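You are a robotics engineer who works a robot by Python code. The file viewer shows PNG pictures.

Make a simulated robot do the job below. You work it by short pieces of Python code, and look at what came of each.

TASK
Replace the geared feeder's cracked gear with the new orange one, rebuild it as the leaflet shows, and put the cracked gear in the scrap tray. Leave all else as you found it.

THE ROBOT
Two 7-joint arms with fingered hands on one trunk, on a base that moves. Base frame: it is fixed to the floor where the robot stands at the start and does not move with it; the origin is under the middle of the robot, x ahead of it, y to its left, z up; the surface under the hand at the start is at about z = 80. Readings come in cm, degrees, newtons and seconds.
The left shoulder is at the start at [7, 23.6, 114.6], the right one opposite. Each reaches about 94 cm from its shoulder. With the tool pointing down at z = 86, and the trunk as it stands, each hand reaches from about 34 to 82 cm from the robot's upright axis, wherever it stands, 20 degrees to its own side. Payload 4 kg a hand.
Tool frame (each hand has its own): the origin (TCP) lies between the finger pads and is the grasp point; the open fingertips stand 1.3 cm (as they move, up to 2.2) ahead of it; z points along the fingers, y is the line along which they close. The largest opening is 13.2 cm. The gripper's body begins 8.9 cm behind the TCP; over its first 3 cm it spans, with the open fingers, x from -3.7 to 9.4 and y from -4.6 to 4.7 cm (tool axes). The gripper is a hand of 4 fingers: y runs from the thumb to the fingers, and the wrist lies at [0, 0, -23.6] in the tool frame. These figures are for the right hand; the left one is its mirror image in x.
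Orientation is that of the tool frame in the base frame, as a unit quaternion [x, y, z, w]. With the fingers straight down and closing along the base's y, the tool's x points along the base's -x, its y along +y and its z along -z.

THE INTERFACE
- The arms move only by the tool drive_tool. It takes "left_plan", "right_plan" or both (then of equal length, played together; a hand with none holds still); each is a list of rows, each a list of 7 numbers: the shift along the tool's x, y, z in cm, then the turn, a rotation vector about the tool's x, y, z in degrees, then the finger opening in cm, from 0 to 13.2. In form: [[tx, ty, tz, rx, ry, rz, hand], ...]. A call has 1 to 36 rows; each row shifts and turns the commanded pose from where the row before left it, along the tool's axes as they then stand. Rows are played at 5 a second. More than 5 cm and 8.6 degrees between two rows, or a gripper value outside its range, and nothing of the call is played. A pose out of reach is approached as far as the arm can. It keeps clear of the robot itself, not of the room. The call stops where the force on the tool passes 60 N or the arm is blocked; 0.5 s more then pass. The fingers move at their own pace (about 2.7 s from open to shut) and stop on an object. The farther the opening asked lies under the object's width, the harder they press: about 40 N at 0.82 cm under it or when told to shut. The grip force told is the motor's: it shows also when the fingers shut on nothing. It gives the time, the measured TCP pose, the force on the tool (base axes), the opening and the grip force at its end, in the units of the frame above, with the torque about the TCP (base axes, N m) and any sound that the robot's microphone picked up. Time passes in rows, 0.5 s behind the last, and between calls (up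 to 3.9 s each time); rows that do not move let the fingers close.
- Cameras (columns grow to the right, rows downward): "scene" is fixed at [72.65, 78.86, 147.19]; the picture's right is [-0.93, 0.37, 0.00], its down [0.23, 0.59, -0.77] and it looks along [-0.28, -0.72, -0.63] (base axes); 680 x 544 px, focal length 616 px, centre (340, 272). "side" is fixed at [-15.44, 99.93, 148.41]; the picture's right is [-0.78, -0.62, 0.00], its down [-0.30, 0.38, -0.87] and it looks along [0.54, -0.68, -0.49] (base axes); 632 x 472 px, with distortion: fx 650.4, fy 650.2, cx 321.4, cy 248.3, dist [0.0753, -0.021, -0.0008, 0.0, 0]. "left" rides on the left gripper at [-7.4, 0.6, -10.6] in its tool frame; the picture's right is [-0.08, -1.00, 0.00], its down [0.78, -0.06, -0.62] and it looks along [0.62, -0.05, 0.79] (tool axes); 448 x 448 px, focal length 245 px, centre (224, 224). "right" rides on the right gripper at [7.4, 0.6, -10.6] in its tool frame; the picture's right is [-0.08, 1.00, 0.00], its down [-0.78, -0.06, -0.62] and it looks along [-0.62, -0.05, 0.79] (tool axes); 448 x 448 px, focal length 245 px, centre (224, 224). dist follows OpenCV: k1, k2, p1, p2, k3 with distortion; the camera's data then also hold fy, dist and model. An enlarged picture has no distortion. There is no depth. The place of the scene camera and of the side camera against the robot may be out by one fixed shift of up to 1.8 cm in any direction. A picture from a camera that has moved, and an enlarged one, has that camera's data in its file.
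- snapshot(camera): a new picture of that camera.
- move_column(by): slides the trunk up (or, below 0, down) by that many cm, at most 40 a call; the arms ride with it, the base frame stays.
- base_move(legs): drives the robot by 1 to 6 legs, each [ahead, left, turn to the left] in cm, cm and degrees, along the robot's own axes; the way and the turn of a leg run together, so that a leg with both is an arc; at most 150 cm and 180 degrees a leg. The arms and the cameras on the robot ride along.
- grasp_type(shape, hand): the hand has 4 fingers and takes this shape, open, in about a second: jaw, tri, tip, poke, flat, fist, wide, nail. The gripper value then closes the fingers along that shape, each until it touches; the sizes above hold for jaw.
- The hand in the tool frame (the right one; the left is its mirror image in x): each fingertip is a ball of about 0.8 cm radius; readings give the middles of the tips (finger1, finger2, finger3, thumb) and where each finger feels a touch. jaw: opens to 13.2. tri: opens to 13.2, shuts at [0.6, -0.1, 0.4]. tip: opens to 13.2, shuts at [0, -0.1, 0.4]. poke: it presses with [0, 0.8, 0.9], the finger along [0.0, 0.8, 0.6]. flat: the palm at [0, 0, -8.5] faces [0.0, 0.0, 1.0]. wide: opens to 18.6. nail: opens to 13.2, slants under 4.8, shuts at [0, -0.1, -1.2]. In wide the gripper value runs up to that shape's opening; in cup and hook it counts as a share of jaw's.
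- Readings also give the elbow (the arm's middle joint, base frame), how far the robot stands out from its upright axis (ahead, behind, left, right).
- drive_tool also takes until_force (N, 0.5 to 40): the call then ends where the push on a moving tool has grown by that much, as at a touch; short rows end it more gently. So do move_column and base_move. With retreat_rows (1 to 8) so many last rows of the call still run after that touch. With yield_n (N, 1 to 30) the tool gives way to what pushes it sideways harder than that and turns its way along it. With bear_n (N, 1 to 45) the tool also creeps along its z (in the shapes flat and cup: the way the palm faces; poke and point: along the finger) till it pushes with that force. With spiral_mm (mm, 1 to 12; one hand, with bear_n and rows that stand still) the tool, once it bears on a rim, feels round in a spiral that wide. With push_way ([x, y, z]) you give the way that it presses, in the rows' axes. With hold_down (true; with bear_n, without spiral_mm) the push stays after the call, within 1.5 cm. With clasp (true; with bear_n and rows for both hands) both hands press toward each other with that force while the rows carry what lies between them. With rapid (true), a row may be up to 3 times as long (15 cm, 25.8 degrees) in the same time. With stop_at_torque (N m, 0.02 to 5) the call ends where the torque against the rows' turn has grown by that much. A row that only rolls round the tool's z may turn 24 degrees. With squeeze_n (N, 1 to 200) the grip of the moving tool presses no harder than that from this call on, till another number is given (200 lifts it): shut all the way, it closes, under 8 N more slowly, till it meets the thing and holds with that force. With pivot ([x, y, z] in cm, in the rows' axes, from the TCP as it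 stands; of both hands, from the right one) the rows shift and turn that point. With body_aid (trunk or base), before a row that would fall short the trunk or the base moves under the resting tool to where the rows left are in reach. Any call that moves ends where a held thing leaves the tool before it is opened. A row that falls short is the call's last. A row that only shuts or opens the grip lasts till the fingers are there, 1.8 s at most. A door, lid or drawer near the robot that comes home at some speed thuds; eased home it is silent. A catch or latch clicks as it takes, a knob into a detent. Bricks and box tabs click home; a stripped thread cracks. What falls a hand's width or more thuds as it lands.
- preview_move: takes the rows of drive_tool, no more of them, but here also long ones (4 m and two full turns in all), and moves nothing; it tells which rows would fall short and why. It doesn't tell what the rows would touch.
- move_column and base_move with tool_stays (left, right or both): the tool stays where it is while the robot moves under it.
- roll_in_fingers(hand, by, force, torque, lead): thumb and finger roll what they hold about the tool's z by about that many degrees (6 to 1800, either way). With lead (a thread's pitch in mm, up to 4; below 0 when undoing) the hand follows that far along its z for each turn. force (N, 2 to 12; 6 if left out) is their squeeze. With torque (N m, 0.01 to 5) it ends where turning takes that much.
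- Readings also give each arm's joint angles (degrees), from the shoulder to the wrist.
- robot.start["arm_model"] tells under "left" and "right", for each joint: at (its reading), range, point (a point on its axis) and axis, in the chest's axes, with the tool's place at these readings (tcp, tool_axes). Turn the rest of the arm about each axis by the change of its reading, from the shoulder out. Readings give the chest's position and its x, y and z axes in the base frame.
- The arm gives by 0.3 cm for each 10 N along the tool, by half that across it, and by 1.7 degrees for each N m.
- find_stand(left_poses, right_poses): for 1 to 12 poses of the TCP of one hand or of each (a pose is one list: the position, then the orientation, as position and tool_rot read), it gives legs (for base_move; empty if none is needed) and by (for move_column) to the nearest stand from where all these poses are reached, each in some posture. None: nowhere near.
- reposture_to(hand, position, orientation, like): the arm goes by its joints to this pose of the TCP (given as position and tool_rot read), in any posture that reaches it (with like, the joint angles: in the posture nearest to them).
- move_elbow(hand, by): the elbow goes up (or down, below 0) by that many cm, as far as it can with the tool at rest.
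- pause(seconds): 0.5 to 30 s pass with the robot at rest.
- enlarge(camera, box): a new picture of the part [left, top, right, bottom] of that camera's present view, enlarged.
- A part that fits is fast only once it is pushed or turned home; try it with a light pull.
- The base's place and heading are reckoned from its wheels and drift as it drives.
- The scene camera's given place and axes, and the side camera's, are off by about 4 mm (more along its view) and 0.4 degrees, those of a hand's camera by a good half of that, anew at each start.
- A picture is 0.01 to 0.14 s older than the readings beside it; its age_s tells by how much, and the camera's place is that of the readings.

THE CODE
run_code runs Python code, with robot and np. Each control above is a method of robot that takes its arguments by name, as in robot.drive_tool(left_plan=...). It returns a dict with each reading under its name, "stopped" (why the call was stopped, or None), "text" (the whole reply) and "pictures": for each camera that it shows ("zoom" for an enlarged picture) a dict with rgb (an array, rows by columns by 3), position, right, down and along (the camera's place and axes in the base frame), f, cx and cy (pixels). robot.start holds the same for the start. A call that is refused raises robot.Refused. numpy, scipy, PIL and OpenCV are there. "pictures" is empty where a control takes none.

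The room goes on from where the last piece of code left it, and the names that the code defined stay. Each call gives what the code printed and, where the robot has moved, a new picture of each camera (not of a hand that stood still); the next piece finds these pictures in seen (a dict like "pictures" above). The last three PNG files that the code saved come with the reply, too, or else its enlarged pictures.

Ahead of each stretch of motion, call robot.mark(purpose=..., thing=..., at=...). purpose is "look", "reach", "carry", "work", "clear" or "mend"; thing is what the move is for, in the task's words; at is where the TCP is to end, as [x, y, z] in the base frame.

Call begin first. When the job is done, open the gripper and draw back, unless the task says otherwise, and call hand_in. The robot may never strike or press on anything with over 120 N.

Request:
begin()

```text
The code runs in /workdir/runs/start0.
t: 0.0
left_position: [44.36, 19.56, 101.18]
left_tool_rot: [0.001, 1.0, -0.001, 0.0]
left_contact_force: [0.3, -0.2, -0.3]
left_ft_torque: [0.0, 0.0, -0.01]
left_opening: 13.17
left_finger_force: 0.1
left_shape: jaw
left_fingertips: [[-2.35, 7.4, 0.46], [0.0, 7.47, 0.54], [2.24, 7.44, 0.42], [-0.08, -7.56, 0.38]]
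left_joint angles: [131.9, 41.1, -108.7, 119.4, -83.7, 31.5, -105.2]
left_elbow: [28.65, 44.13, 132.49]
right_position: [45.04, -17.81, 98.58]
right_tool_rot: [0.0, 1.0, 0.0, -0.001]
right_contact_force: [-0.1, 0.1, -0.2]
right_ft_torque: [0.05, -0.03, 0.0]
right_opening: 13.18
right_finger_force: 0.2
right_shape: jaw
right_fingertips: [[2.31, 7.42, 0.5], [-0.02, 7.5, 0.42], [-2.24, 7.41, 0.52], [-0.03, -7.57, 0.34]]
right_joint angles: [125.7, 39.2, -105.7, 118.6, -83.7, 27.4, 77.1]
right_elbow: [30.72, -43.02, 130.84]
trunk travel left (down, up): [-62.5, 31.5]
robot x, y, heading: [-0.29, -0.08, -0.1]
stands out: [54.4, 28.8, 51.7, 50.5]
chest position: [0.41, 0.16, 114.51]
chest axes: [[1.0, 0.0, -0.0033], [0.0, 1.0, -0.0001], [0.0033, 0.0001, 1.0]]
at 0 s; pictures: scene, right, left, side
```

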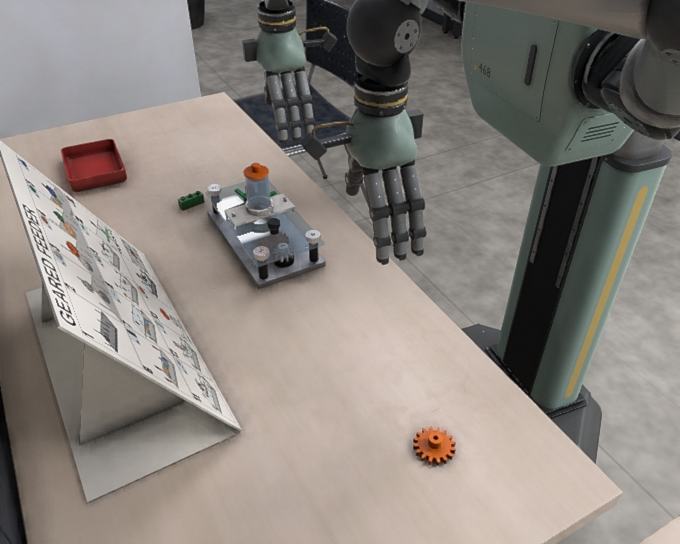

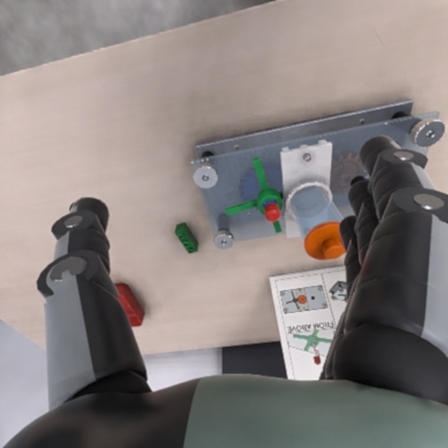

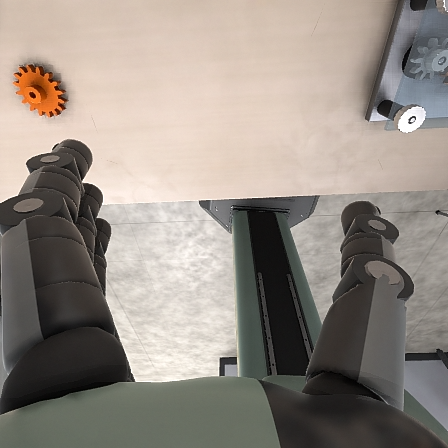

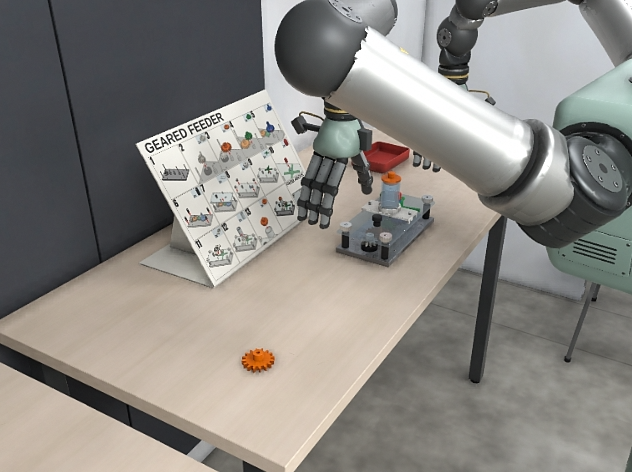

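```python
from PIL import Image
import cv2
def save(p,name):
    Image.fromarray(np.asarray(p['rgb']).astype(np.uint8)).save(name)
def zoom(cam,box,name):
    r=robot.enlarge(camera=cam,box=box)
    p=r['pictures']['zoom']
    save(p,name)
    return p
print(robot.start.keys())
p=zoom('side',[130,80,320,290],'a.png'); print({k:v for k,v in p.items() if k!='rgb'}, p['rgb'].shape)
p=zoom('scene',[170,150,340,300],'b.png')
p=zoom('right',[170,90,448,290],'c.png')
print(robot.start['arm_model'])
```

```text
dict_keys(['stopped', 'text', 't', 'left_position', 'left_tool_rot', 'left_contact_force', 'left_ft_torque', 'left_opening', 'left_finger_force', 'left_shape', 'left_fingertips', 'left_joint angles', 'left_elbow', 'right_position', 'right_tool_rot', 'right_contact_force', 'right_ft_torque', 'right_opening', 'right_finger_force', 'right_shape', 'right_fingertips', 'right_joint angles', 'right_elbow', 'trunk travel left (down, up)', 'robot x, y, heading', 'stands out', 'chest position', 'chest axes', 'pictures', 'arm_model'])
{'position': array([-15.44,  99.93, 148.41]), 'right': array([-0.7841, -0.6206,  0.    ]), 'down': array([-0.3031,  0.383 , -0.8726]), 'along': array([ 0.5416, -0.6842, -0.4884]), 'f': 1469.4, 'cx': 532.3, 'cy': 378.1, 'age_s': 0.114} (472, 632, 3)
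{'left': {'at': [131.85, 41.14, -108.7, 119.39, -83.69, 31.49, -105.21], 'range': [[-66.0, 170.0], [-23.0, 147.0], [-147.0, 147.0], [2.0, 144.0], [-84.0, 84.0], [-115.0, 115.0], [-172.0, 172.0]], 'point': [[6.63, 16.22, 0.05], [6.63, 23.54, 0.05], [12.45, 30.4, 5.31], [28.18, 44.15, 18.13], [39.6, 18.4, 17.23], [43.6, 19.46, 10.56], [43.64, 19.46, 5.06]], 'axis': [[0.0, -1.0, -0.0001], [-0.6696, -0.0001, 0.7427], [-0.5593, -0.6579, -0.5043], [0.4776, 0.2415, -0.8447], [-0.8198, -0.2231, -0.5273], [-0.2614, 0.9652, -0.002], [-0.0062, 0.0004, 1.0]], 'slides': [False, False, False, False, False, False, False], 'tcp': [43.75, 19.46, -13.08], 'tool_axes': [[-1.0, 0.001, -0.0062], [0.001, 1.0, -0.0004], [0.0062, -0.0004, -1.0]]}, 'right': {'at': [125.71, 39.17, -105.69, 118.56, -83.68, 27.41, 77.12], 'range': [[-66.0, 170.0], [-23.0, 147.0], [-147.0, 147.0], [2.0, 144.0], [-84.0, 84.0], [-115.0, 115.0], [-172.0, 172.0]], 'point': [[6.63, -16.24, 0.05], [6.63, -23.56, 0.05], [13.17, -30.14, 4.78], [30.49, -43.16, 16.27], [40.81, -16.95, 15.02], [44.37, -17.76, 8.07], [44.39, -17.76, 2.57]], 'axis': [[0.0, -1.0, -0.0001], [0.5863, 0.0001, -0.8101], [0.6281, -0.6317, 0.4545], [-0.426, 0.2096, 0.8801], [0.8629, -0.198, 0.4649], [0.2232, 0.9748, 0.0008], [0.0052, -0.0003, -1.0]], 'slides': [False, False, False, False, False, False, False], 'tcp': [44.49, -17.77, -15.56], 'tool_axes': [[-1.0, 0.0003, -0.0052], [0.0003, 1.0, -0.0003], [0.0052, -0.0003, -1.0]]}}
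at 0 s; pictures: a.png, b.png, c.png
```

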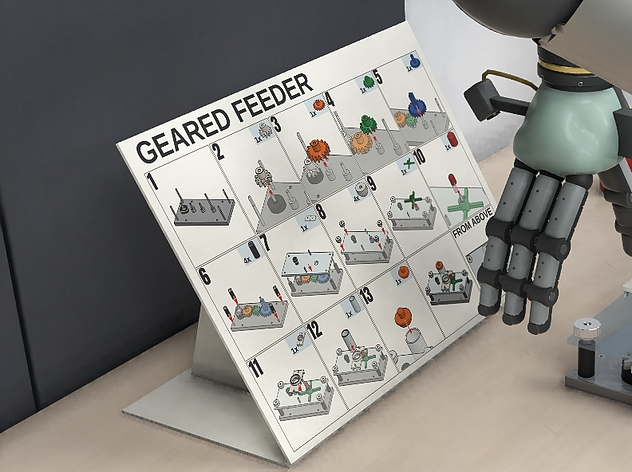

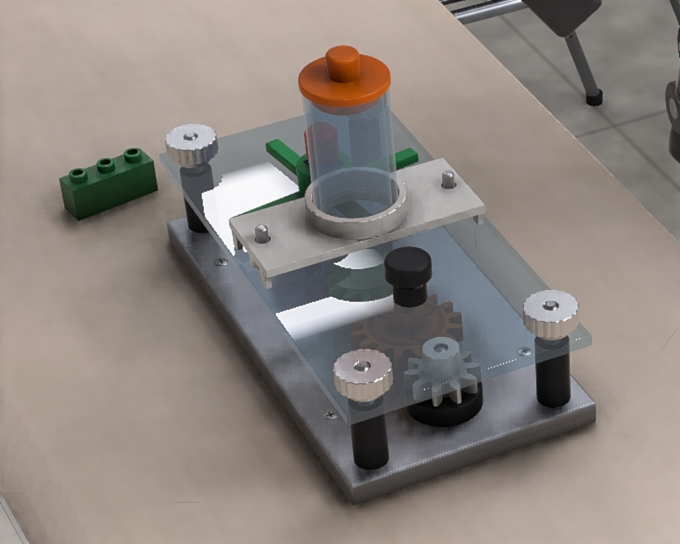

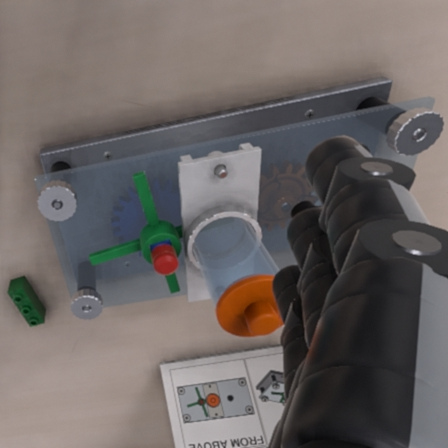

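```python
p=zoom('side',[140,100,245,180],'a.png')
p=zoom('side',[200,95,305,175],'b.png')
p=zoom('side',[165,160,270,240],'c.png')
```

```text
at 0 s; pictures: a.png, b.png, c.png
```

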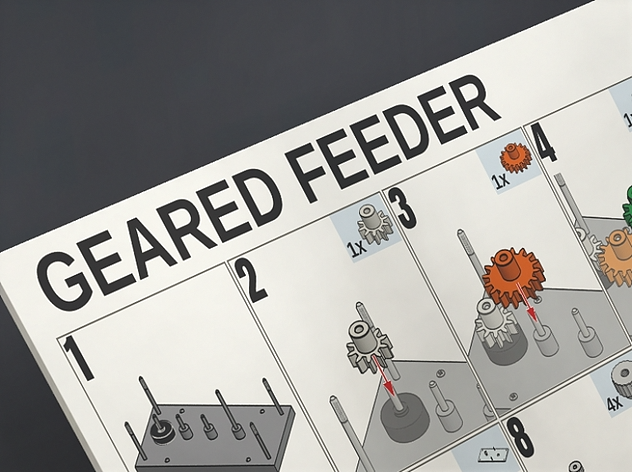

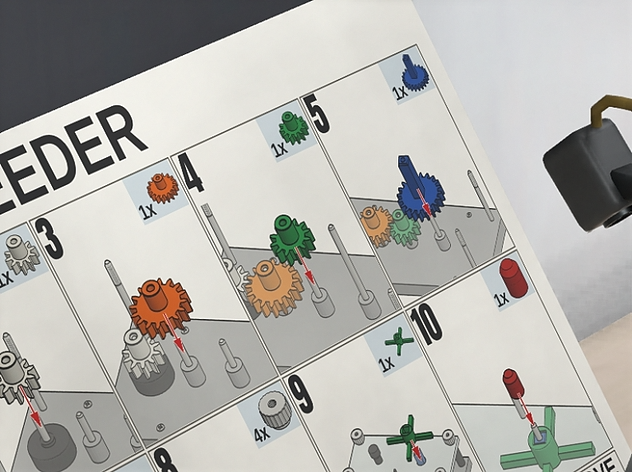

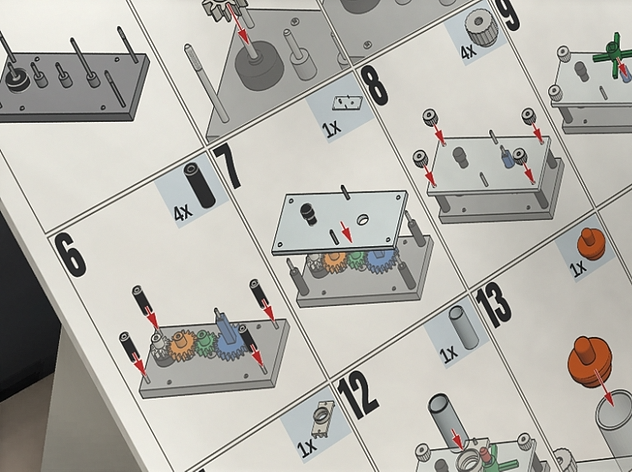

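```python
p=zoom('side',[215,140,320,220],'a.png')
p=zoom('side',[190,195,295,275],'b.png')
p=zoom('side',[330,160,450,270],'c.png')
```

```text
at 0 s; pictures: a.png, b.png, c.png
```

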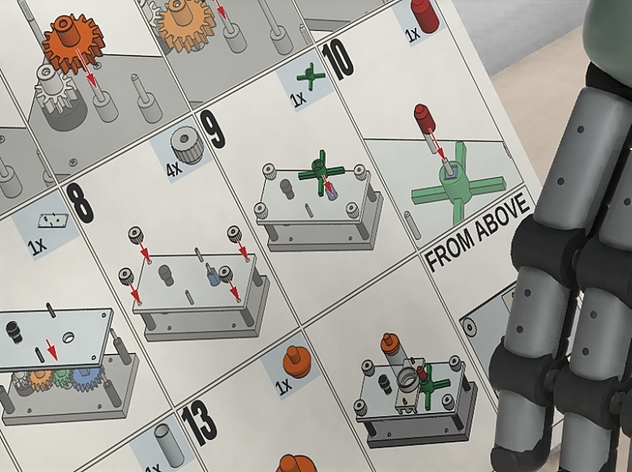

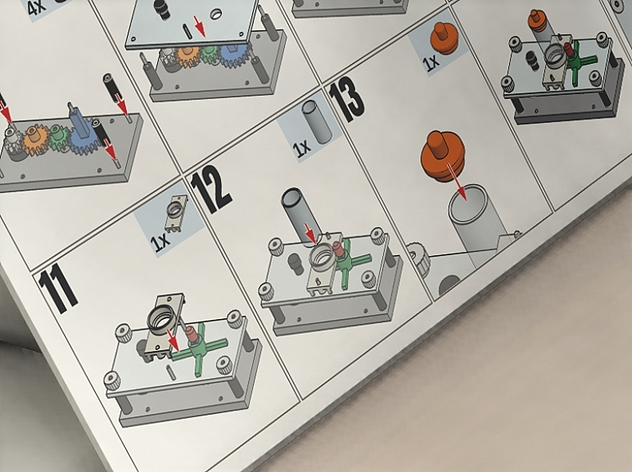

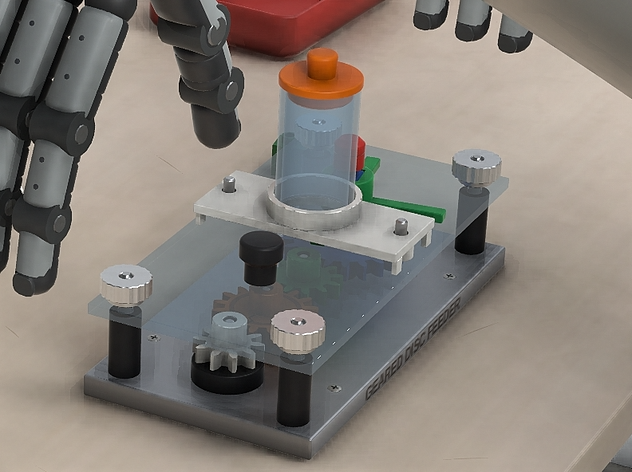

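```python
Z={}
Z['s1']=zoom('scene',[200,155,313,245],'a.png')
Z['s2']=zoom('scene',[220,205,333,295],'b.png')
Z['d1']=zoom('side',[330,190,435,269],'c.png')
for k in Z: print(k,{a:b for a,b in Z[k].items() if a!='rgb'})
for k,v in robot.start['pictures'].items(): print(k,{a:b for a,b in v.items() if a!='rgb'})
```

```text
s1 {'position': array([ 72.65,  78.86, 147.19]), 'right': array([-0.9305,  0.3664,  0.    ]), 'down': array([ 0.2319,  0.5889, -0.7742]), 'along': array([-0.2837, -0.7204, -0.6329]), 'f': 3705.0, 'cx': 842.5, 'cy': 705.3, 'age_s': 0.126}
s2 {'position': array([ 72.65,  78.86, 147.19]), 'right': array([-0.9305,  0.3664,  0.    ]), 'down': array([ 0.2319,  0.5889, -0.7742]), 'along': array([-0.2837, -0.7204, -0.6329]), 'f': 3705.0, 'cx': 722.1, 'cy': 404.4, 'age_s': 0.126}
d1 {'position': array([-15.44,  99.93, 148.41]), 'right': array([-0.7841, -0.6206,  0.    ]), 'down': array([-0.3031,  0.383 , -0.8726]), 'along': array([ 0.5416, -0.6842, -0.4884]), 'f': 3888.5, 'cx': -48.6, 'cy': 348.5, 'age_s': 0.114}
scene {'position': array([ 72.65,  78.86, 147.19]), 'right': array([-0.9305,  0.3664,  0.    ]), 'down': array([ 0.2319,  0.5889, -0.7742]), 'along': array([-0.2837, -0.7204, -0.6329]), 'f': 615.7, 'cx': 340.0, 'cy': 272.0, 'age_s': 0.126}
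right {'position': array([ 37.89, -17.18, 109.25]), 'right': array([ 0.0769,  0.9971, -0.001 ]), 'down': array([ 0.7856, -0.0601,  0.6159]), 'along': array([ 0.614 , -0.0481, -0.7879]), 'f': 245.1, 'cx': 224.0, 'cy': 224.0, 'age_s': 0.119}
left {'position': array([ 51.82,  19.88, 111.75]), 'right': array([ 7.650e-02, -9.971e-01, -1.000e-04]), 'down': array([-0.7841, -0.0602,  0.6177]), 'along': array([-0.6159, -0.0472, -0.7864]), 'f': 245.1, 'cx': 224.0, 'cy': 224.0, 'age_s': 0.118}
side {'position': array([-15.44,  99.93, 148.41]), 'right': array([-0.7841, -0.6206,  0.    ]), 'down': array([-0.3031,  0.383 , -0.8726]), 'along': array([ 0.5416, -0.6842, -0.4884]), 'f': 650.4, 'cx': 321.4, 'cy': 248.3, 'fy': 650.2, 'dist': array([ 0.0753, -0.021 , -0.0008,  0.    ,  0.    ]), 'model': 'radial', 'age_s': 0.114}
at 0 s; pictures: a.png, b.png, c.png
```

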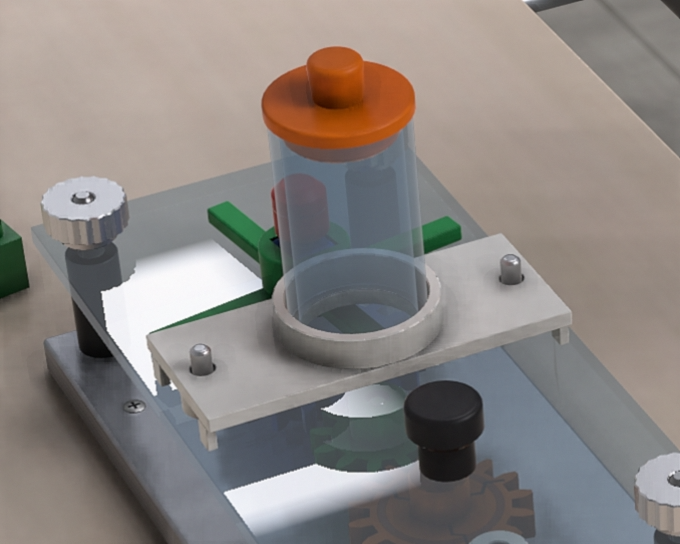

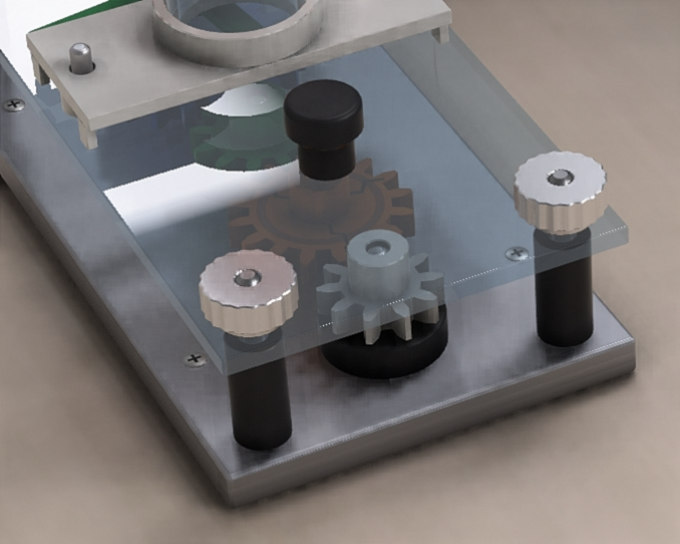

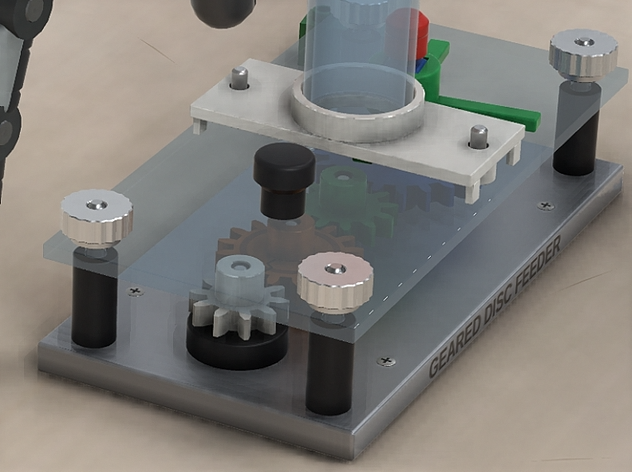

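```python
Z['d2']=zoom('side',[345,165,450,244],'a.png')
Z['r1']=zoom('right',[185,135,305,255],'b.png')
Z['r2']=zoom('right',[270,130,380,240],'c.png')
for k in ['d2','r1','r2']: print(k,{a:b for a,b in Z[k].items() if a!='rgb'})
```

```text
d2 {'position': array([-15.44,  99.93, 148.41]), 'right': array([-0.7841, -0.6206,  0.    ]), 'down': array([-0.3031,  0.383 , -0.8726]), 'along': array([ 0.5416, -0.6842, -0.4884]), 'f': 3892.6, 'cx': -138.3, 'cy': 497.7, 'age_s': 0.114}
r1 {'position': array([ 37.89, -17.18, 109.25]), 'right': array([ 0.0769,  0.9971, -0.001 ]), 'down': array([ 0.7856, -0.0601,  0.6159]), 'along': array([ 0.614 , -0.0481, -0.7879]), 'f': 914.9, 'cx': 145.6, 'cy': 332.3, 'age_s': 0.119}
r2 {'position': array([ 37.89, -17.18, 109.25]), 'right': array([ 0.0769,  0.9971, -0.001 ]), 'down': array([ 0.7856, -0.0601,  0.6159]), 'along': array([ 0.614 , -0.0481, -0.7879]), 'f': 998.0, 'cx': -187.3, 'cy': 382.8, 'age_s': 0.119}
at 0 s; pictures: a.png, b.png, c.png
```

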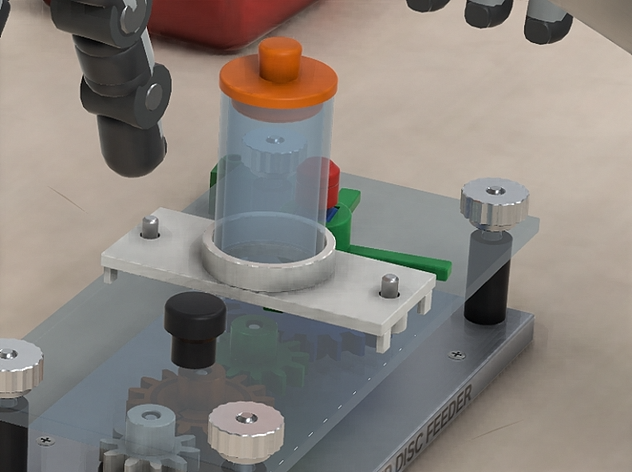

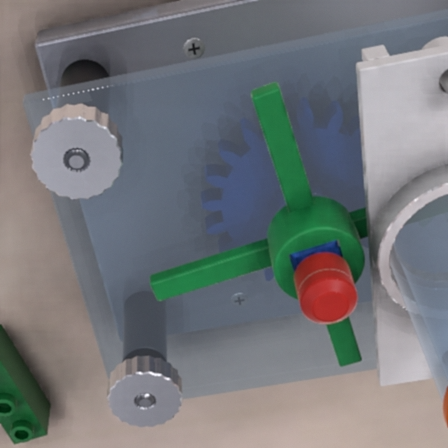

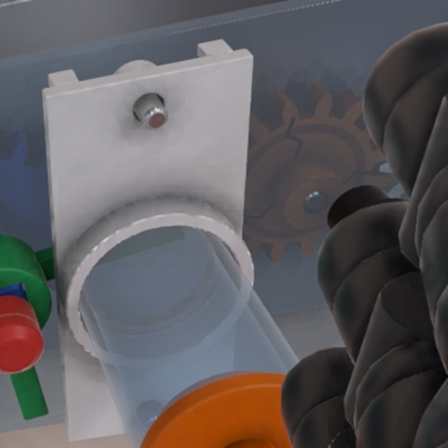

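```python
Z['l1']=zoom('left',[358,40,448,140],'a.png')
Z['l2']=zoom('left',[0,50,80,130],'b.png')
Z['r3']=zoom('right',[368,92,448,172],'c.png')
for k in ['l1','l2','r3']: print(k,{a:b for a,b in Z[k].items() if a!='rgb'})
```

```text
l1 {'position': array([ 51.82,  19.88, 111.75]), 'right': array([ 7.650e-02, -9.971e-01, -1.000e-04]), 'down': array([-0.7841, -0.0602,  0.6177]), 'along': array([-0.6159, -0.0472, -0.7864]), 'f': 1097.8, 'cx': -555.5, 'cy': 824.3, 'age_s': 0.118}
l2 {'position': array([ 51.82,  19.88, 111.75]), 'right': array([ 7.650e-02, -9.971e-01, -1.000e-04]), 'down': array([-0.7841, -0.0602,  0.6177]), 'along': array([-0.6159, -0.0472, -0.7864]), 'f': 1372.3, 'cx': 1254.4, 'cy': 974.4, 'age_s': 0.118}
r3 {'position': array([ 37.89, -17.18, 109.25]), 'right': array([ 0.0769,  0.9971, -0.001 ]), 'down': array([ 0.7856, -0.0601,  0.6159]), 'along': array([ 0.614 , -0.0481, -0.7879]), 'f': 1372.3, 'cx': -806.4, 'cy': 739.2, 'age_s': 0.119}
at 0 s; pictures: a.png, b.png, c.png
```

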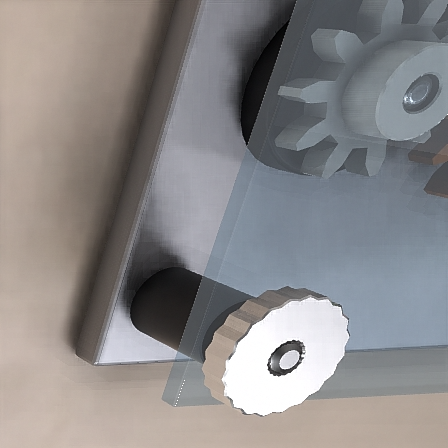

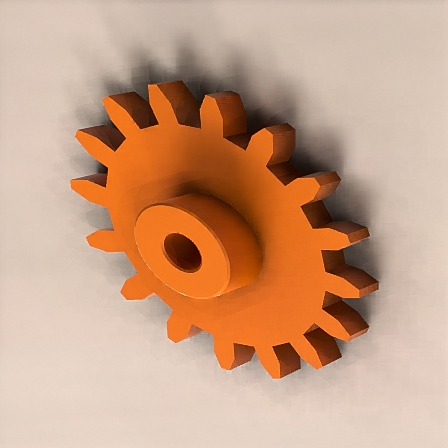

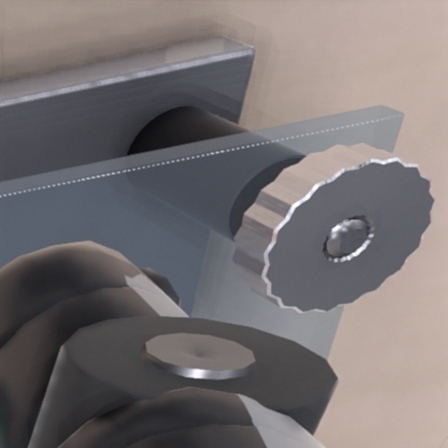

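```python
Z['s3']=zoom('scene',[380,400,493,490],'a.png')
Z['d3']=zoom('side',[205,320,310,399],'b.png')
Z['s4']=zoom('scene',[40,120,220,240],'c.png')
for k in ['s3','d3','s4']: print(k,{a:b for a,b in Z[k].items() if a!='rgb'})
```

```text
s3 {'position': array([ 72.65,  78.86, 147.19]), 'right': array([-0.9305,  0.3664,  0.    ]), 'down': array([ 0.2319,  0.5889, -0.7742]), 'along': array([-0.2837, -0.7204, -0.6329]), 'f': 3705.0, 'cx': -240.7, 'cy': -769.1, 'age_s': 0.126}
d3 {'position': array([-15.44,  99.93, 148.41]), 'right': array([-0.7841, -0.6206,  0.    ]), 'down': array([-0.3031,  0.383 , -0.8726]), 'along': array([ 0.5416, -0.6842, -0.4884]), 'f': 3904.9, 'cx': 698.5, 'cy': -429.6, 'age_s': 0.114}
s4 {'position': array([ 72.65,  78.86, 147.19]), 'right': array([-0.9305,  0.3664,  0.    ]), 'down': array([ 0.2319,  0.5889, -0.7742]), 'along': array([-0.2837, -0.7204, -0.6329]), 'f': 2325.9, 'cx': 1133.3, 'cy': 619.6, 'age_s': 0.126}
at 0 s; pictures: a.png, b.png, c.png
```

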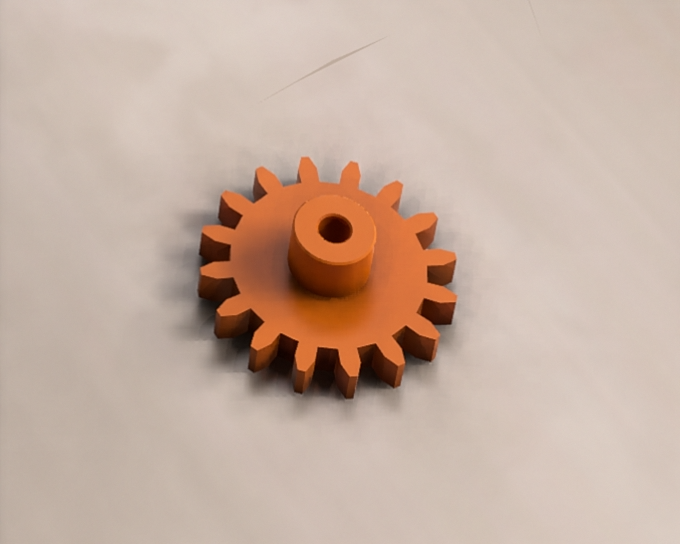

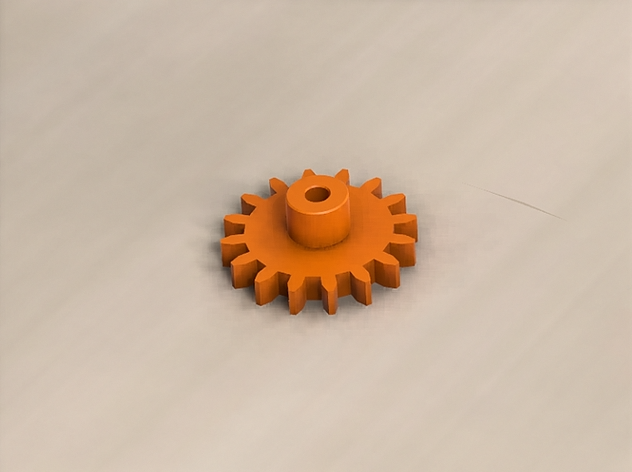

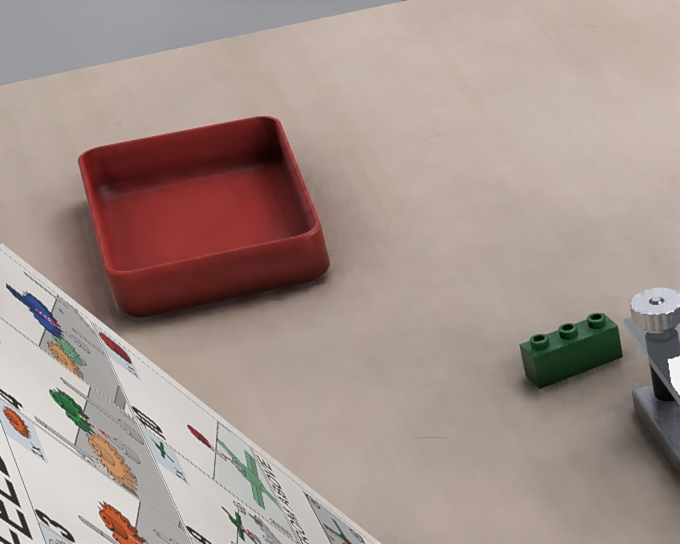

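```python
from scipy.spatial.transform import Rotation as Rot
from scipy.optimize import least_squares
np.set_printoptions(precision=2,suppress=True,linewidth=150)
CAMOF={'s':'scene','d':'side','l':'left','r':'right'}
DELTA={c:np.zeros(6) for c in CAMOF.values()}
def campose(p,cam,D=None):
    D=DELTA if D is None else D
    R=np.array([p['right'],p['down'],p['along']],float).T
    u,_,vt=np.linalg.svd(R); R=u@vt
    d=D[cam]
    t=np.array(p['position'],float)+R@d[:3]
    R=R@Rot.from_rotvec(np.radians(d[3:])).as_matrix()
    return R,t
def proj(key,X,D=None):
    p=Z[key]; R,t=campose(p,CAMOF[key[0]],D)
    x=(np.atleast_2d(X)-t)@R
    uv=np.stack([p['f']*x[:,0]/x[:,2]+p['cx'],p['f']*x[:,1]/x[:,2]+p['cy']],1)
    return uv[0] if np.ndim(X)==1 else uv
def ray(key,u,v,D=None):
    p=Z[key]; R,t=campose(p,CAMOF[key[0]],D)
    d=R@np.array([(u-p['cx'])/p['f'],(v-p['cy'])/p['f'],1]); return t,d/np.linalg.norm(d)
def onz(key,u,v,z):
    t,d=ray(key,u,v); return t+d*(z-t[2])/d[2]
def tri(obs,D=None):
    A=np.zeros((3,3));b=np.zeros(3)
    for k,u,v in obs:
        t,d=ray(k,u,v,D); M=np.eye(3)-np.outer(d,d); A+=M;b+=M@t
    return np.linalg.solve(A,b)
OBS={
'A':[('s2',561,177),('d1',335,268),('l1',289,358),('r3',349,237)],
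'B':[('s2',247,276),('d1',96,204)],
'C':[('s1',83,195),('d2',275,139),('r1',145,401)],
'D':[('d2',494,189),('d1',583,41),('r1',76,160)],
'pinN':[('s1',511,258),('d1',479,129),('d2',390,278),('r2',156,119)],
'pinF':[('s1',200,348),('d1',239,69),('d2',150,219)],
'lid':[('s1',335,60),('d2',281,46)],
'knob':[('s1',443,402),('s2',323,100),('d1',284,157),('d2',194,306)],
'newg':[('l2',182,252),('s3',335,228),('d3',317,193)],
'scNL':[('s2',517,253),('d1',387,361)],
'scFL':[('s2',194,359),('d1',136,291),('d2',46,440)],
'scFR':[('s1',134,406),('r1',238,299)],
'scNR':[('d1',546,205),('d2',457,355),('r1',194,47)],
'pinion':[('s2',377,247),('d1',234,266),('l1',421,93)],
}
def bundle(OBS,extra=None,verbose=True,sig=1.5):
    names=list(OBS); cams=['scene','side','left','right']
    X0=np.array([tri(OBS[n]) for n in names])
    def unpack(x):
        sh=x[:3]; D={}
        for i,c in enumerate(cams):
            d=x[3+6*i:9+6*i].copy()
            if c in('scene','side'):
                p=robot.start['pictures'][c]; R=np.array([p['right'],p['down'],p['along']]).T
                d[:3]+=R.T@sh
            D[c]=d
        return D,dict(zip(names,x[27:].reshape(-1,3)))
    def res(x):
        D,P=unpack(x); r=[x[:3]/1.0]
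        for i,c in enumerate(cams):
            d=x[3+6*i:9+6*i]
            s=np.array([.25,.25,.4,.25,.25,.25])*(1 if i<2 else .6)
            r.append(d/s)
        for n in names:
            for k,u,v in OBS[n]:
                r.append((proj(k,P[n],D)-[u,v])/(sig*(1 if k[0] in 'sd' else 1.5)))
        if extra: r.append(np.atleast_1d(extra(P,D)))
        return np.concatenate(r)
    s=least_squares(res,np.concatenate([np.zeros(27),X0.ravel()]))
    D,P=unpack(s.x)
    cov=np.linalg.inv(s.jac.T@s.jac); sd=np.sqrt(np.diag(cov))
    if verbose:
        print('shift',s.x[:3],'cost',s.cost)
        for i,c in enumerate(cams): print(c,s.x[3+6*i:9+6*i],sd[3+6*i:9+6*i])
        for i,n in enumerate(names): print(n,P[n],'sd',sd[27+3*i:30+3*i],[ (k,tuple(np.round(proj(k,P[n],D)-[u,v],1).tolist())) for k,u,v in OBS[n]])
    return D,P
def ex(P,D):
    z=[P[k][2] for k in 'ABCD']; z2=[P[k][2] for k in ('scNL','scFL','scFR','scNR')]
    return np.concatenate([(z-np.mean(z))/.02,(z2-np.mean(z2))/.02,[(P['pinN'][2]-P['pinF'][2])/.03]])
D,P=bundle(OBS,ex)
DELTA.update(D)
for a,b in ['AB','CD','AD','BC','AC','BD']: print(a,b,np.linalg.norm(P[a]-P[b]), np.degrees(np.arctan2(*(P[a]-P[b])[[1,0]])))
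```

```text
shift [ 0.13 -0.51 -1.02] cost 10.487878039516042
scene [ 0.06  0.12  0.6  -0.34  0.23 -0.06] [0.24 0.22 0.3  0.17 0.17 0.13]
side [-0.11 -0.17 -0.17  0.21 -0.1   0.01] [0.23 0.23 0.33 0.13 0.13 0.14]
left [-0.09 -0.07 -0.08  0.04  0.02 -0.12] [0.13 0.13 0.16 0.14 0.13 0.12]
right [-0.09 -0.02 -0.19  0.   -0.02  0.  ] [0.14 0.13 0.16 0.14 0.14 0.12]
A [46.56  1.05 86.56] sd [0.14 0.14 0.18] [('s2', (-0.6, -0.6)), ('d1', (-0.4, 0.1)), ('l1', (-0.3, 1.4)), ('r3', (0.4, 0.5))]
B [55.67  2.22 86.57] sd [0.15 0.15 0.18] [('s2', (-0.0, -0.1)), ('d1', (-0.0, 0.2))]
C [ 58.43 -18.94  86.57] sd [0.16 0.17 0.18] [('s1', (0.0, 0.8)), ('d2', (0.0, 0.1)), ('r1', (-1.0, -0.3))]
D [ 49.38 -20.11  86.57] sd [0.15 0.17 0.18] [('d2', (0.1, 0.6)), ('d1', (0.1, -0.2)), ('r1', (-0.0, 0.5))]
pinN [ 47.8  -10.03  87.2 ] sd [0.14 0.14 0.18] [('s1', (0.0, 0.5)), ('d1', (-0.3, -0.7)), ('d2', (-0.4, -0.7)), ('r2', (-0.4, -1.7))]
pinF [57.31 -8.8  87.2 ] sd [0.15 0.15 0.18] [('s1', (-0.1, -0.0)), ('d1', (0.2, 0.7)), ('d2', (-0.2, -0.4))]
lid [52.53 -9.51 94.99] sd [0.15 0.17 0.17] [('s1', (-0.0, -0.3)), ('d2', (-0.1, 0.4))]
knob [51.79 -3.58 87.36] sd [0.14 0.14 0.18] [('s1', (0.3, -0.0)), ('s2', (-0.1, 1.1)), ('d1', (-0.0, -0.6)), ('d2', (0.6, -0.6))]
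newg [44.86 40.42 82.05] sd [0.15 0.22 0.2 ] [('l2', (0.1, 0.4)), ('s3', (-0.1, -0.2)), ('d3', (-0.3, 0.2))]
scNL [46.64 -2.8  81.26] sd [0.14 0.14 0.2 ] [('s2', (0.1, -0.3)), ('d1', (-0.2, 0.1))]
scFL [56.55 -1.51 81.26] sd [0.15 0.14 0.2 ] [('s2', (-0.2, -0.9)), ('d1', (-0.5, 0.6)), ('d2', (0.0, 0.8))]
scFR [ 58.36 -15.33  81.26] sd [0.16 0.16 0.2 ] [('s1', (0.1, -0.6)), ('r1', (0.9, 0.6))]
scNR [ 48.46 -16.62  81.27] sd [0.15 0.16 0.2 ] [('d1', (-0.0, 0.9)), ('d2', (-0.1, -0.0)), ('r1', (-0.6, 0.4))]
pinion [51.43 -0.25 84.56] sd [0.14 0.15 0.19] [('s2', (1.0, 0.9)), ('d1', (1.5, -1.4)), ('l1', (-0.3, -2.1))]
A B 9.184891600713849 -172.65014871943842
C D 9.128289520956644 7.371316107716542
A D 21.34797006288341 97.5769250099316
B C 21.344400360766237 97.425024825713
A C 23.247798868111985 120.6963695550405
B D 23.206546101234363 74.26194485117144
at 0 s; pictures: none, as the robot has not moved
```

```python
C0=np.mean([P[k] for k in 'ABCD'],0); C0[2]=0
yaw=np.radians(7.45)
EX=np.array([np.cos(yaw),np.sin(yaw),0]); EY=np.array([-np.sin(yaw),np.cos(yaw),0]); EZ=np.array([0,0,1.])
def toF(X): X=np.asarray(X)-C0; return np.array([X@EX,X@EY,X[2]])
def frF(a,b,z): return C0+a*EX+b*EY+z*EZ
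print(C0)
for k in P: print(k,toF(P[k]))
def T(name,obs):
    X=tri(obs); print(name,toF(X),X,[np.round(proj(k,X)-[u,v],1) for k,u,v in obs]); return X
T('bridge NL top',[('s1',571,315),('d1',473,176),('d2',383,325),('r2',252,54)])
T('bridge FL top',[('s1',208,423),('d1',191,104),('d2',102,254)])
T('bridge NR top',[('s1',502,234),('d1',525,125),('d2',436,275),('r2',43,92)])
T('bridge FR top',[('s1',148,335),('r1',381,385)])
T('bridge leg NL bottom',[('s1',569,341),('d1',473,204)])
T('plate NL top',[('s2',628,226),('d1',357,328),('l1',176,406),('r3',404,115)])
T('plate FL top',[('s2',222,357),('d1',43,243)])
T('plate NR top',[('d2',540,218),('r1',24,98)])
T('base NL top',[('s2',635,344),('d1',353,432),('l1',96,363),('r3',253,48)])
T('base NL bot',[('s2',635,373),('d1',353,462)])
T('base FL bot',[('s2',232,508),('d1',39,373)])
T('red top',[('r1',328,300),('s1',299,186)])
print('tray',[onz('s4',u,v,83) for u,v in [(80,152),(275,114),(322,230),(108,276)]])
print('tray bottom',[onz('s4',u,v,80.05) for u,v in [(330,275),(125,320)]])
print('brick',[onz('s4',u,v,80.05) for u,v in [(622,356),(538,388),(524,373)]])
def full(cam): 
    return robot.start['pictures'][cam]
Z['s0']=full('scene'); Z['r0']=full('right'); Z['l0']=full('left')
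print('leaflet base',[onz('s0',u,v,80.05) for u,v in [(241,430),(87,502),(26,292)]], onz('r0',270,277,80.05))
print('table corners',[onz('s0',u,v,80.05) for u,v in [(622,493),(224,93),(0,138),(545,543)]])
```

```text
[52.51 -8.95  0.  ]
A [-4.6  10.68 86.56]
B [ 4.58 10.67 86.57]
C [  4.57 -10.68  86.57]
D [ -4.55 -10.67  86.57]
pinN [-4.81 -0.47 87.2 ]
pinF [ 4.78 -0.48 87.2 ]
lid [-0.05 -0.57 94.99]
knob [-0.02  5.41 87.36]
newg [-1.19 49.95 82.05]
scNL [-5.02  6.85 81.26]
scFL [ 4.97  6.84 81.26]
scFR [ 4.98 -7.09 81.26]
scNR [-5.01 -7.08 81.27]
pinion [ 0.05  8.76 84.56]
bridge NL top [-5.61  1.86 86.47] [46.7  -7.82 86.47] [array([ 1.2, -3.7]), array([-2.1,  0.8]), array([-1.2,  0.8]), array([-1.9, -1.5])]
bridge FL top [ 5.55  1.84 86.49] [57.78 -6.4  86.49] [array([-0.5, -4.4]), array([-0.5,  2. ]), array([-1.,  1.])]
bridge NR top [-5.61 -2.88 86.48] [ 47.32 -12.53  86.48] [array([-0. , -0.9]), array([0.3, 1.1]), array([0.2, 0.1]), array([0.4, 1.7])]
bridge FR top [ 5.53 -2.83 86.51] [ 58.36 -11.03  86.51] [array([-0.6, -0.4]), array([ 0.2, -0.5])]
bridge leg NL bottom [-5.62  1.52 85.24] [46.74 -8.17 85.24] [array([-0. , -0.2]), array([-0.1,  0.1])]
plate NL top [-5.99 11.91 85.23] [45.02  2.09 85.23] [array([-0.2, -1. ]), array([-3. ,  0.2]), array([0.5, 1.7]), array([-1.4, -3.5])]
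plate FL top [ 5.95 11.94 85.27] [56.86  3.66 85.27] [array([0. , 0.4]), array([ 0.1, -0.3])]
plate NR top [ -6.06 -11.84  85.27] [ 48.04 -21.48  85.27] [array([0.6, 0.3]), array([0.4, 0.8])]
base NL top [-6.13 11.9  81.15] [44.89  2.06 81.15] [array([-1.3, -3.5]), array([-1.2,  2.7]), array([-0.8,  1. ]), array([-0. ,  0.6])]
base NL bot [-6.17 11.84 80.  ] [44.85  2.   80.  ] [array([-0.2, -2.1]), array([-0.9,  1.5])]
base FL bot [ 6.09 11.85 80.02] [57.01  3.59 80.02] [array([0.1, 1.1]), array([ 0.4, -0.8])]
red top [-0.07 -4.49 88.86] [ 53.03 -13.41  88.86] [array([-0.5,  1. ]), array([0.9, 0.5])]
tray [array([ 84.01, -51.74,  83.  ]), array([ 73.45, -52.46,  83.  ]), array([ 72.5 , -38.08,  83.  ]), array([ 83.26, -37.29,  83.  ])]
tray bottom [array([ 72.66, -38.49,  80.05]), array([ 83.17, -37.77,  80.05])]
brick [array([ 59.72, -24.93,  80.05]), array([ 64.26, -23.56,  80.05]), array([ 64.67, -25.18,  80.05])]
leaflet base [array([66.55, 29.11, 80.05]), array([85.55, 32.3 , 80.05]), array([91.92, -9.39, 80.05])] [ 73.5  -11.63  80.05]
table corners [array([27.39, 54.01, 80.05]), array([ 44.29, -73.78,  80.05]), array([ 97.18, -67.9 ,  80.05]), array([39.4 , 55.7 , 80.05])]
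at 0 s; pictures: none, as the robot has not moved
```

```python
def circ(c,r,n=72):
    a=np.linspace(0,2*np.pi,n+1); return np.asarray(c)+np.stack([r*np.cos(a),r*np.sin(a),0*a],1)
def overlay(key,curves,name,scale=2,crop=None,col=(0,255,255)):
    im=np.asarray(Z[key]['rgb']).astype(np.uint8)
    im=cv2.resize(im,None,fx=scale,fy=scale,interpolation=cv2.INTER_CUBIC)
    for c in curves:
        c=np.atleast_2d(c); uv=proj(key,c)*scale-0.5
        if np.abs(uv).max()>2e4: continue
        if len(c)==1: cv2.drawMarker(im,tuple(np.round(uv[0]).astype(int).tolist()),(255,0,255),cv2.MARKER_CROSS,10,1)
        else: cv2.polylines(im,[np.round(uv*16).astype(np.int32)],False,col,1,cv2.LINE_AA,4)
    if crop is not None: im=im[int(crop[1]*scale):int(crop[3]*scale),int(crop[0]*scale):int(crop[2]*scale)]
    Image.fromarray(im).save(name)
cv=[]
for a,b in [(-4.575,10.675),(4.575,10.675),(4.575,-10.675),(-4.575,-10.675)]:
    cv+=[circ(frF(a,b,86.4),1.2),circ(frF(a,b,85.6),1.2),circ(frF(a,b,81.2),.75)]
cv+=[circ(frF(0,5.41,87.36),1.0),circ(frF(0,5.41,86.5),1.0),circ(frF(0,5.41,85.25),.7)]
cv+=[circ(frF(0,-.5,94.99),.7),circ(frF(0,-.5,93.8),2.0),circ(frF(0,-.5,93.4),2.0),circ(frF(0,-.5,87.3),2.3),circ(frF(0,-.5,87.3),1.85)]
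cv+=[circ(frF(0,-4.49,88.86),.7),circ(frF(0,-4.49,87.3),.7),circ(frF(0,-4.49,87.0),1.25)]
overlay('s1',cv,'a.png');overlay('d1',cv,'b.png');overlay('r1',cv,'c.png')
```

```text
at 0 s; pictures: a.png, b.png, c.png
```

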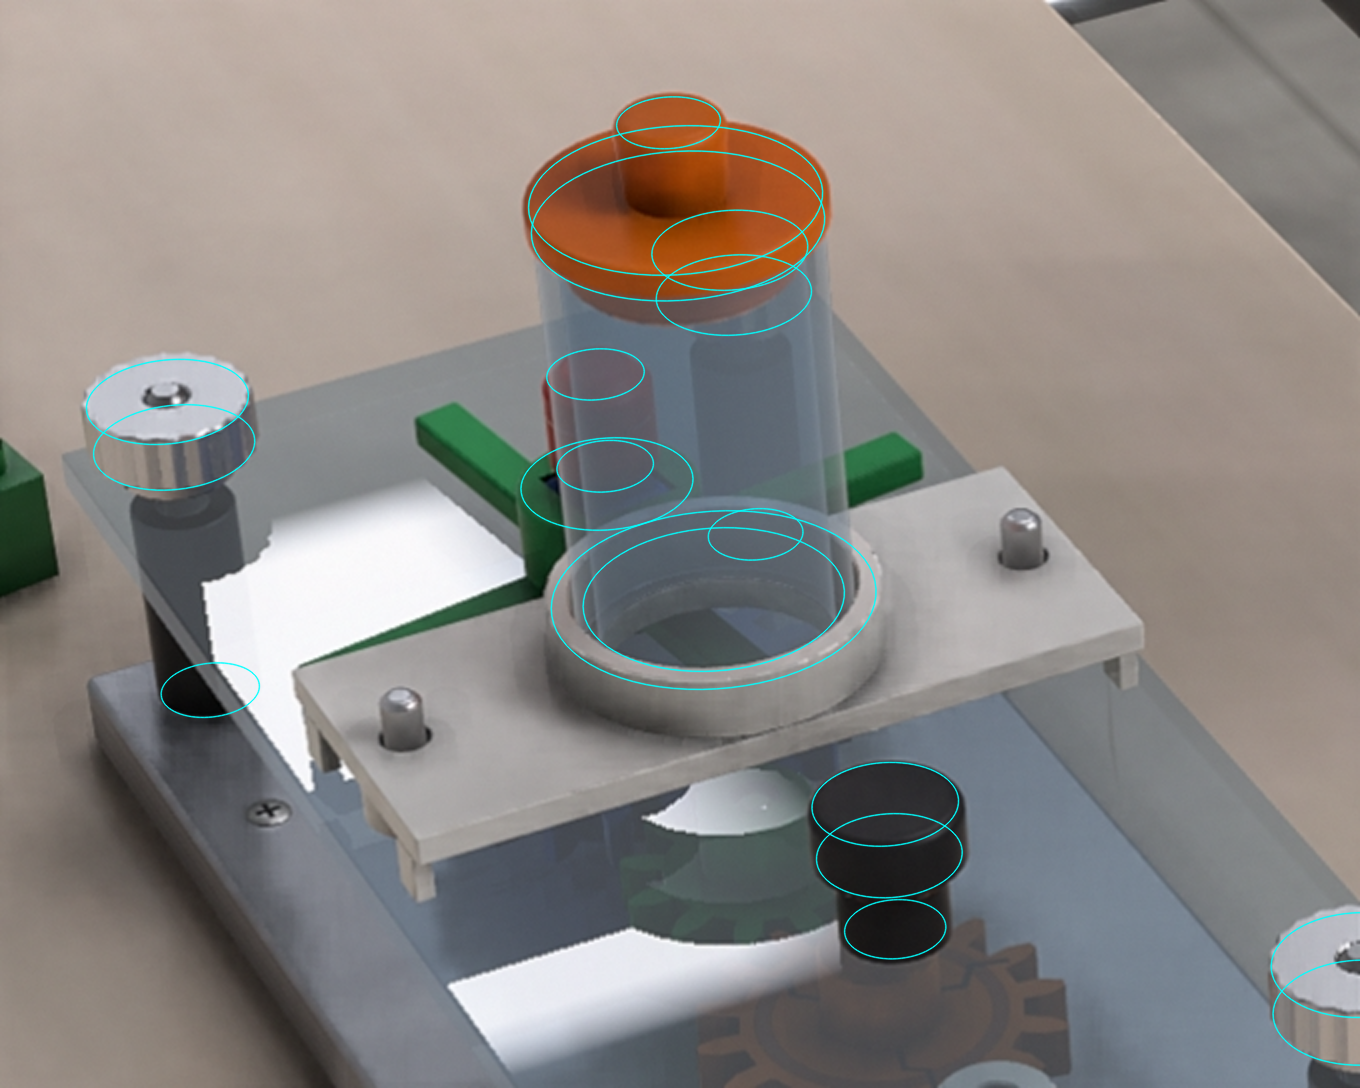

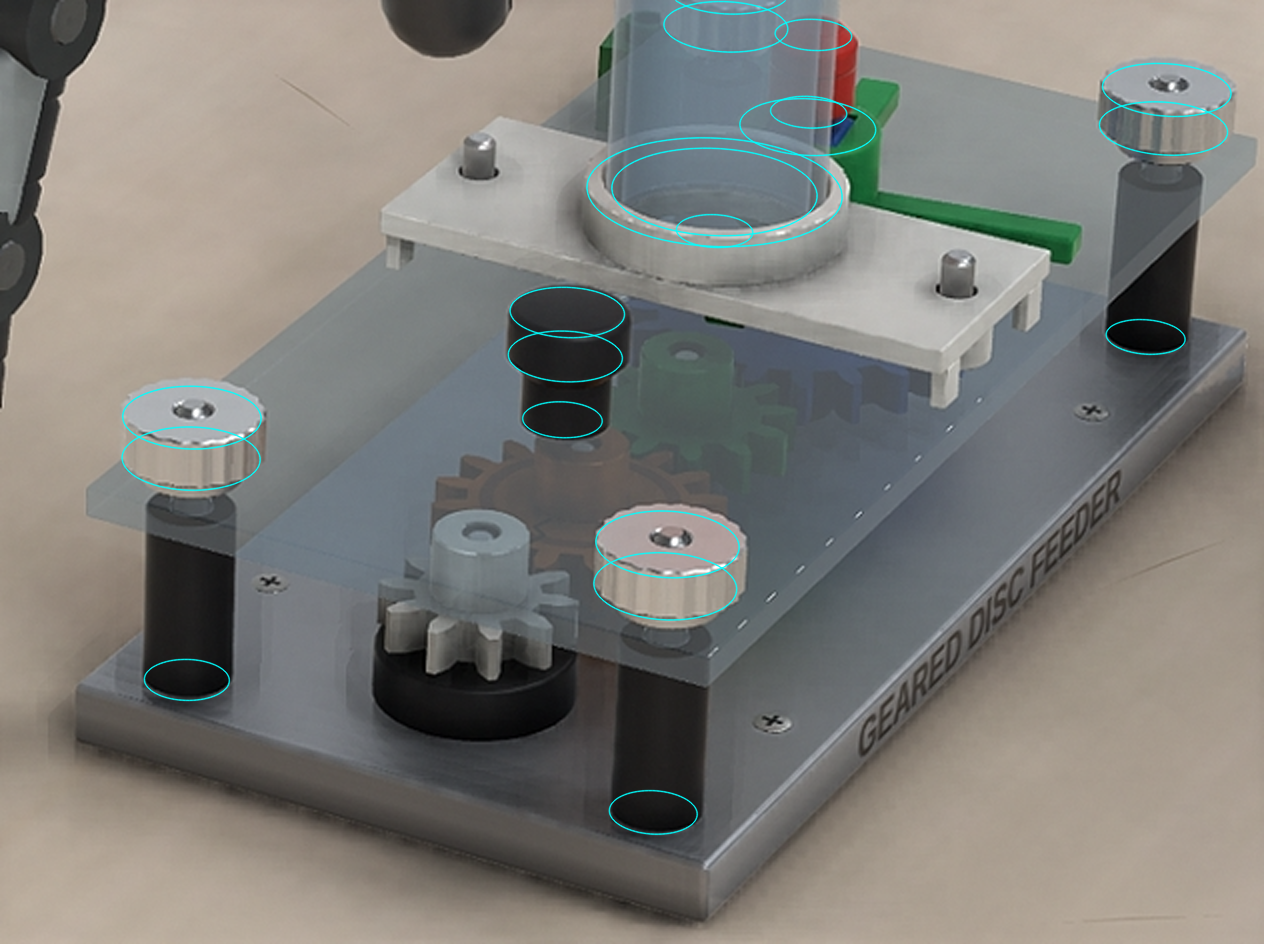

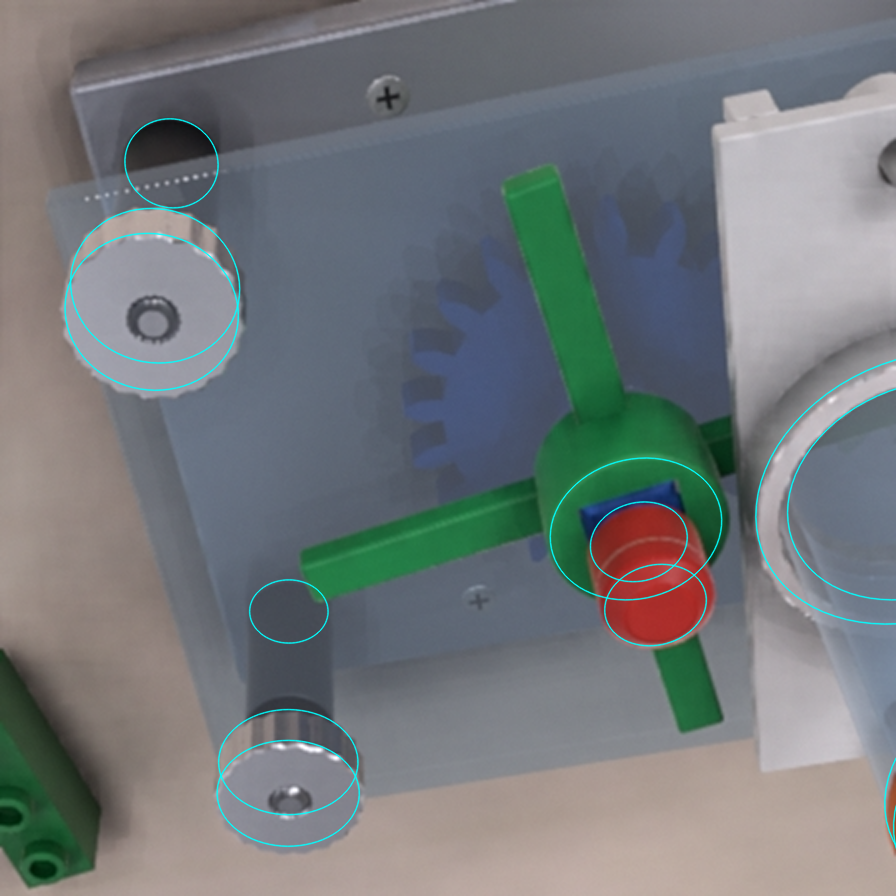

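```python
Z['h1']=zoom('side',[270,90,420,240],'a.png')
Z['h2']=zoom('scene',[290,90,460,280],'b.png')
Z['h3']=zoom('right',[265,265,355,385],'c.png')
```

```text
at 0 s; pictures: a.png, b.png, c.png
```

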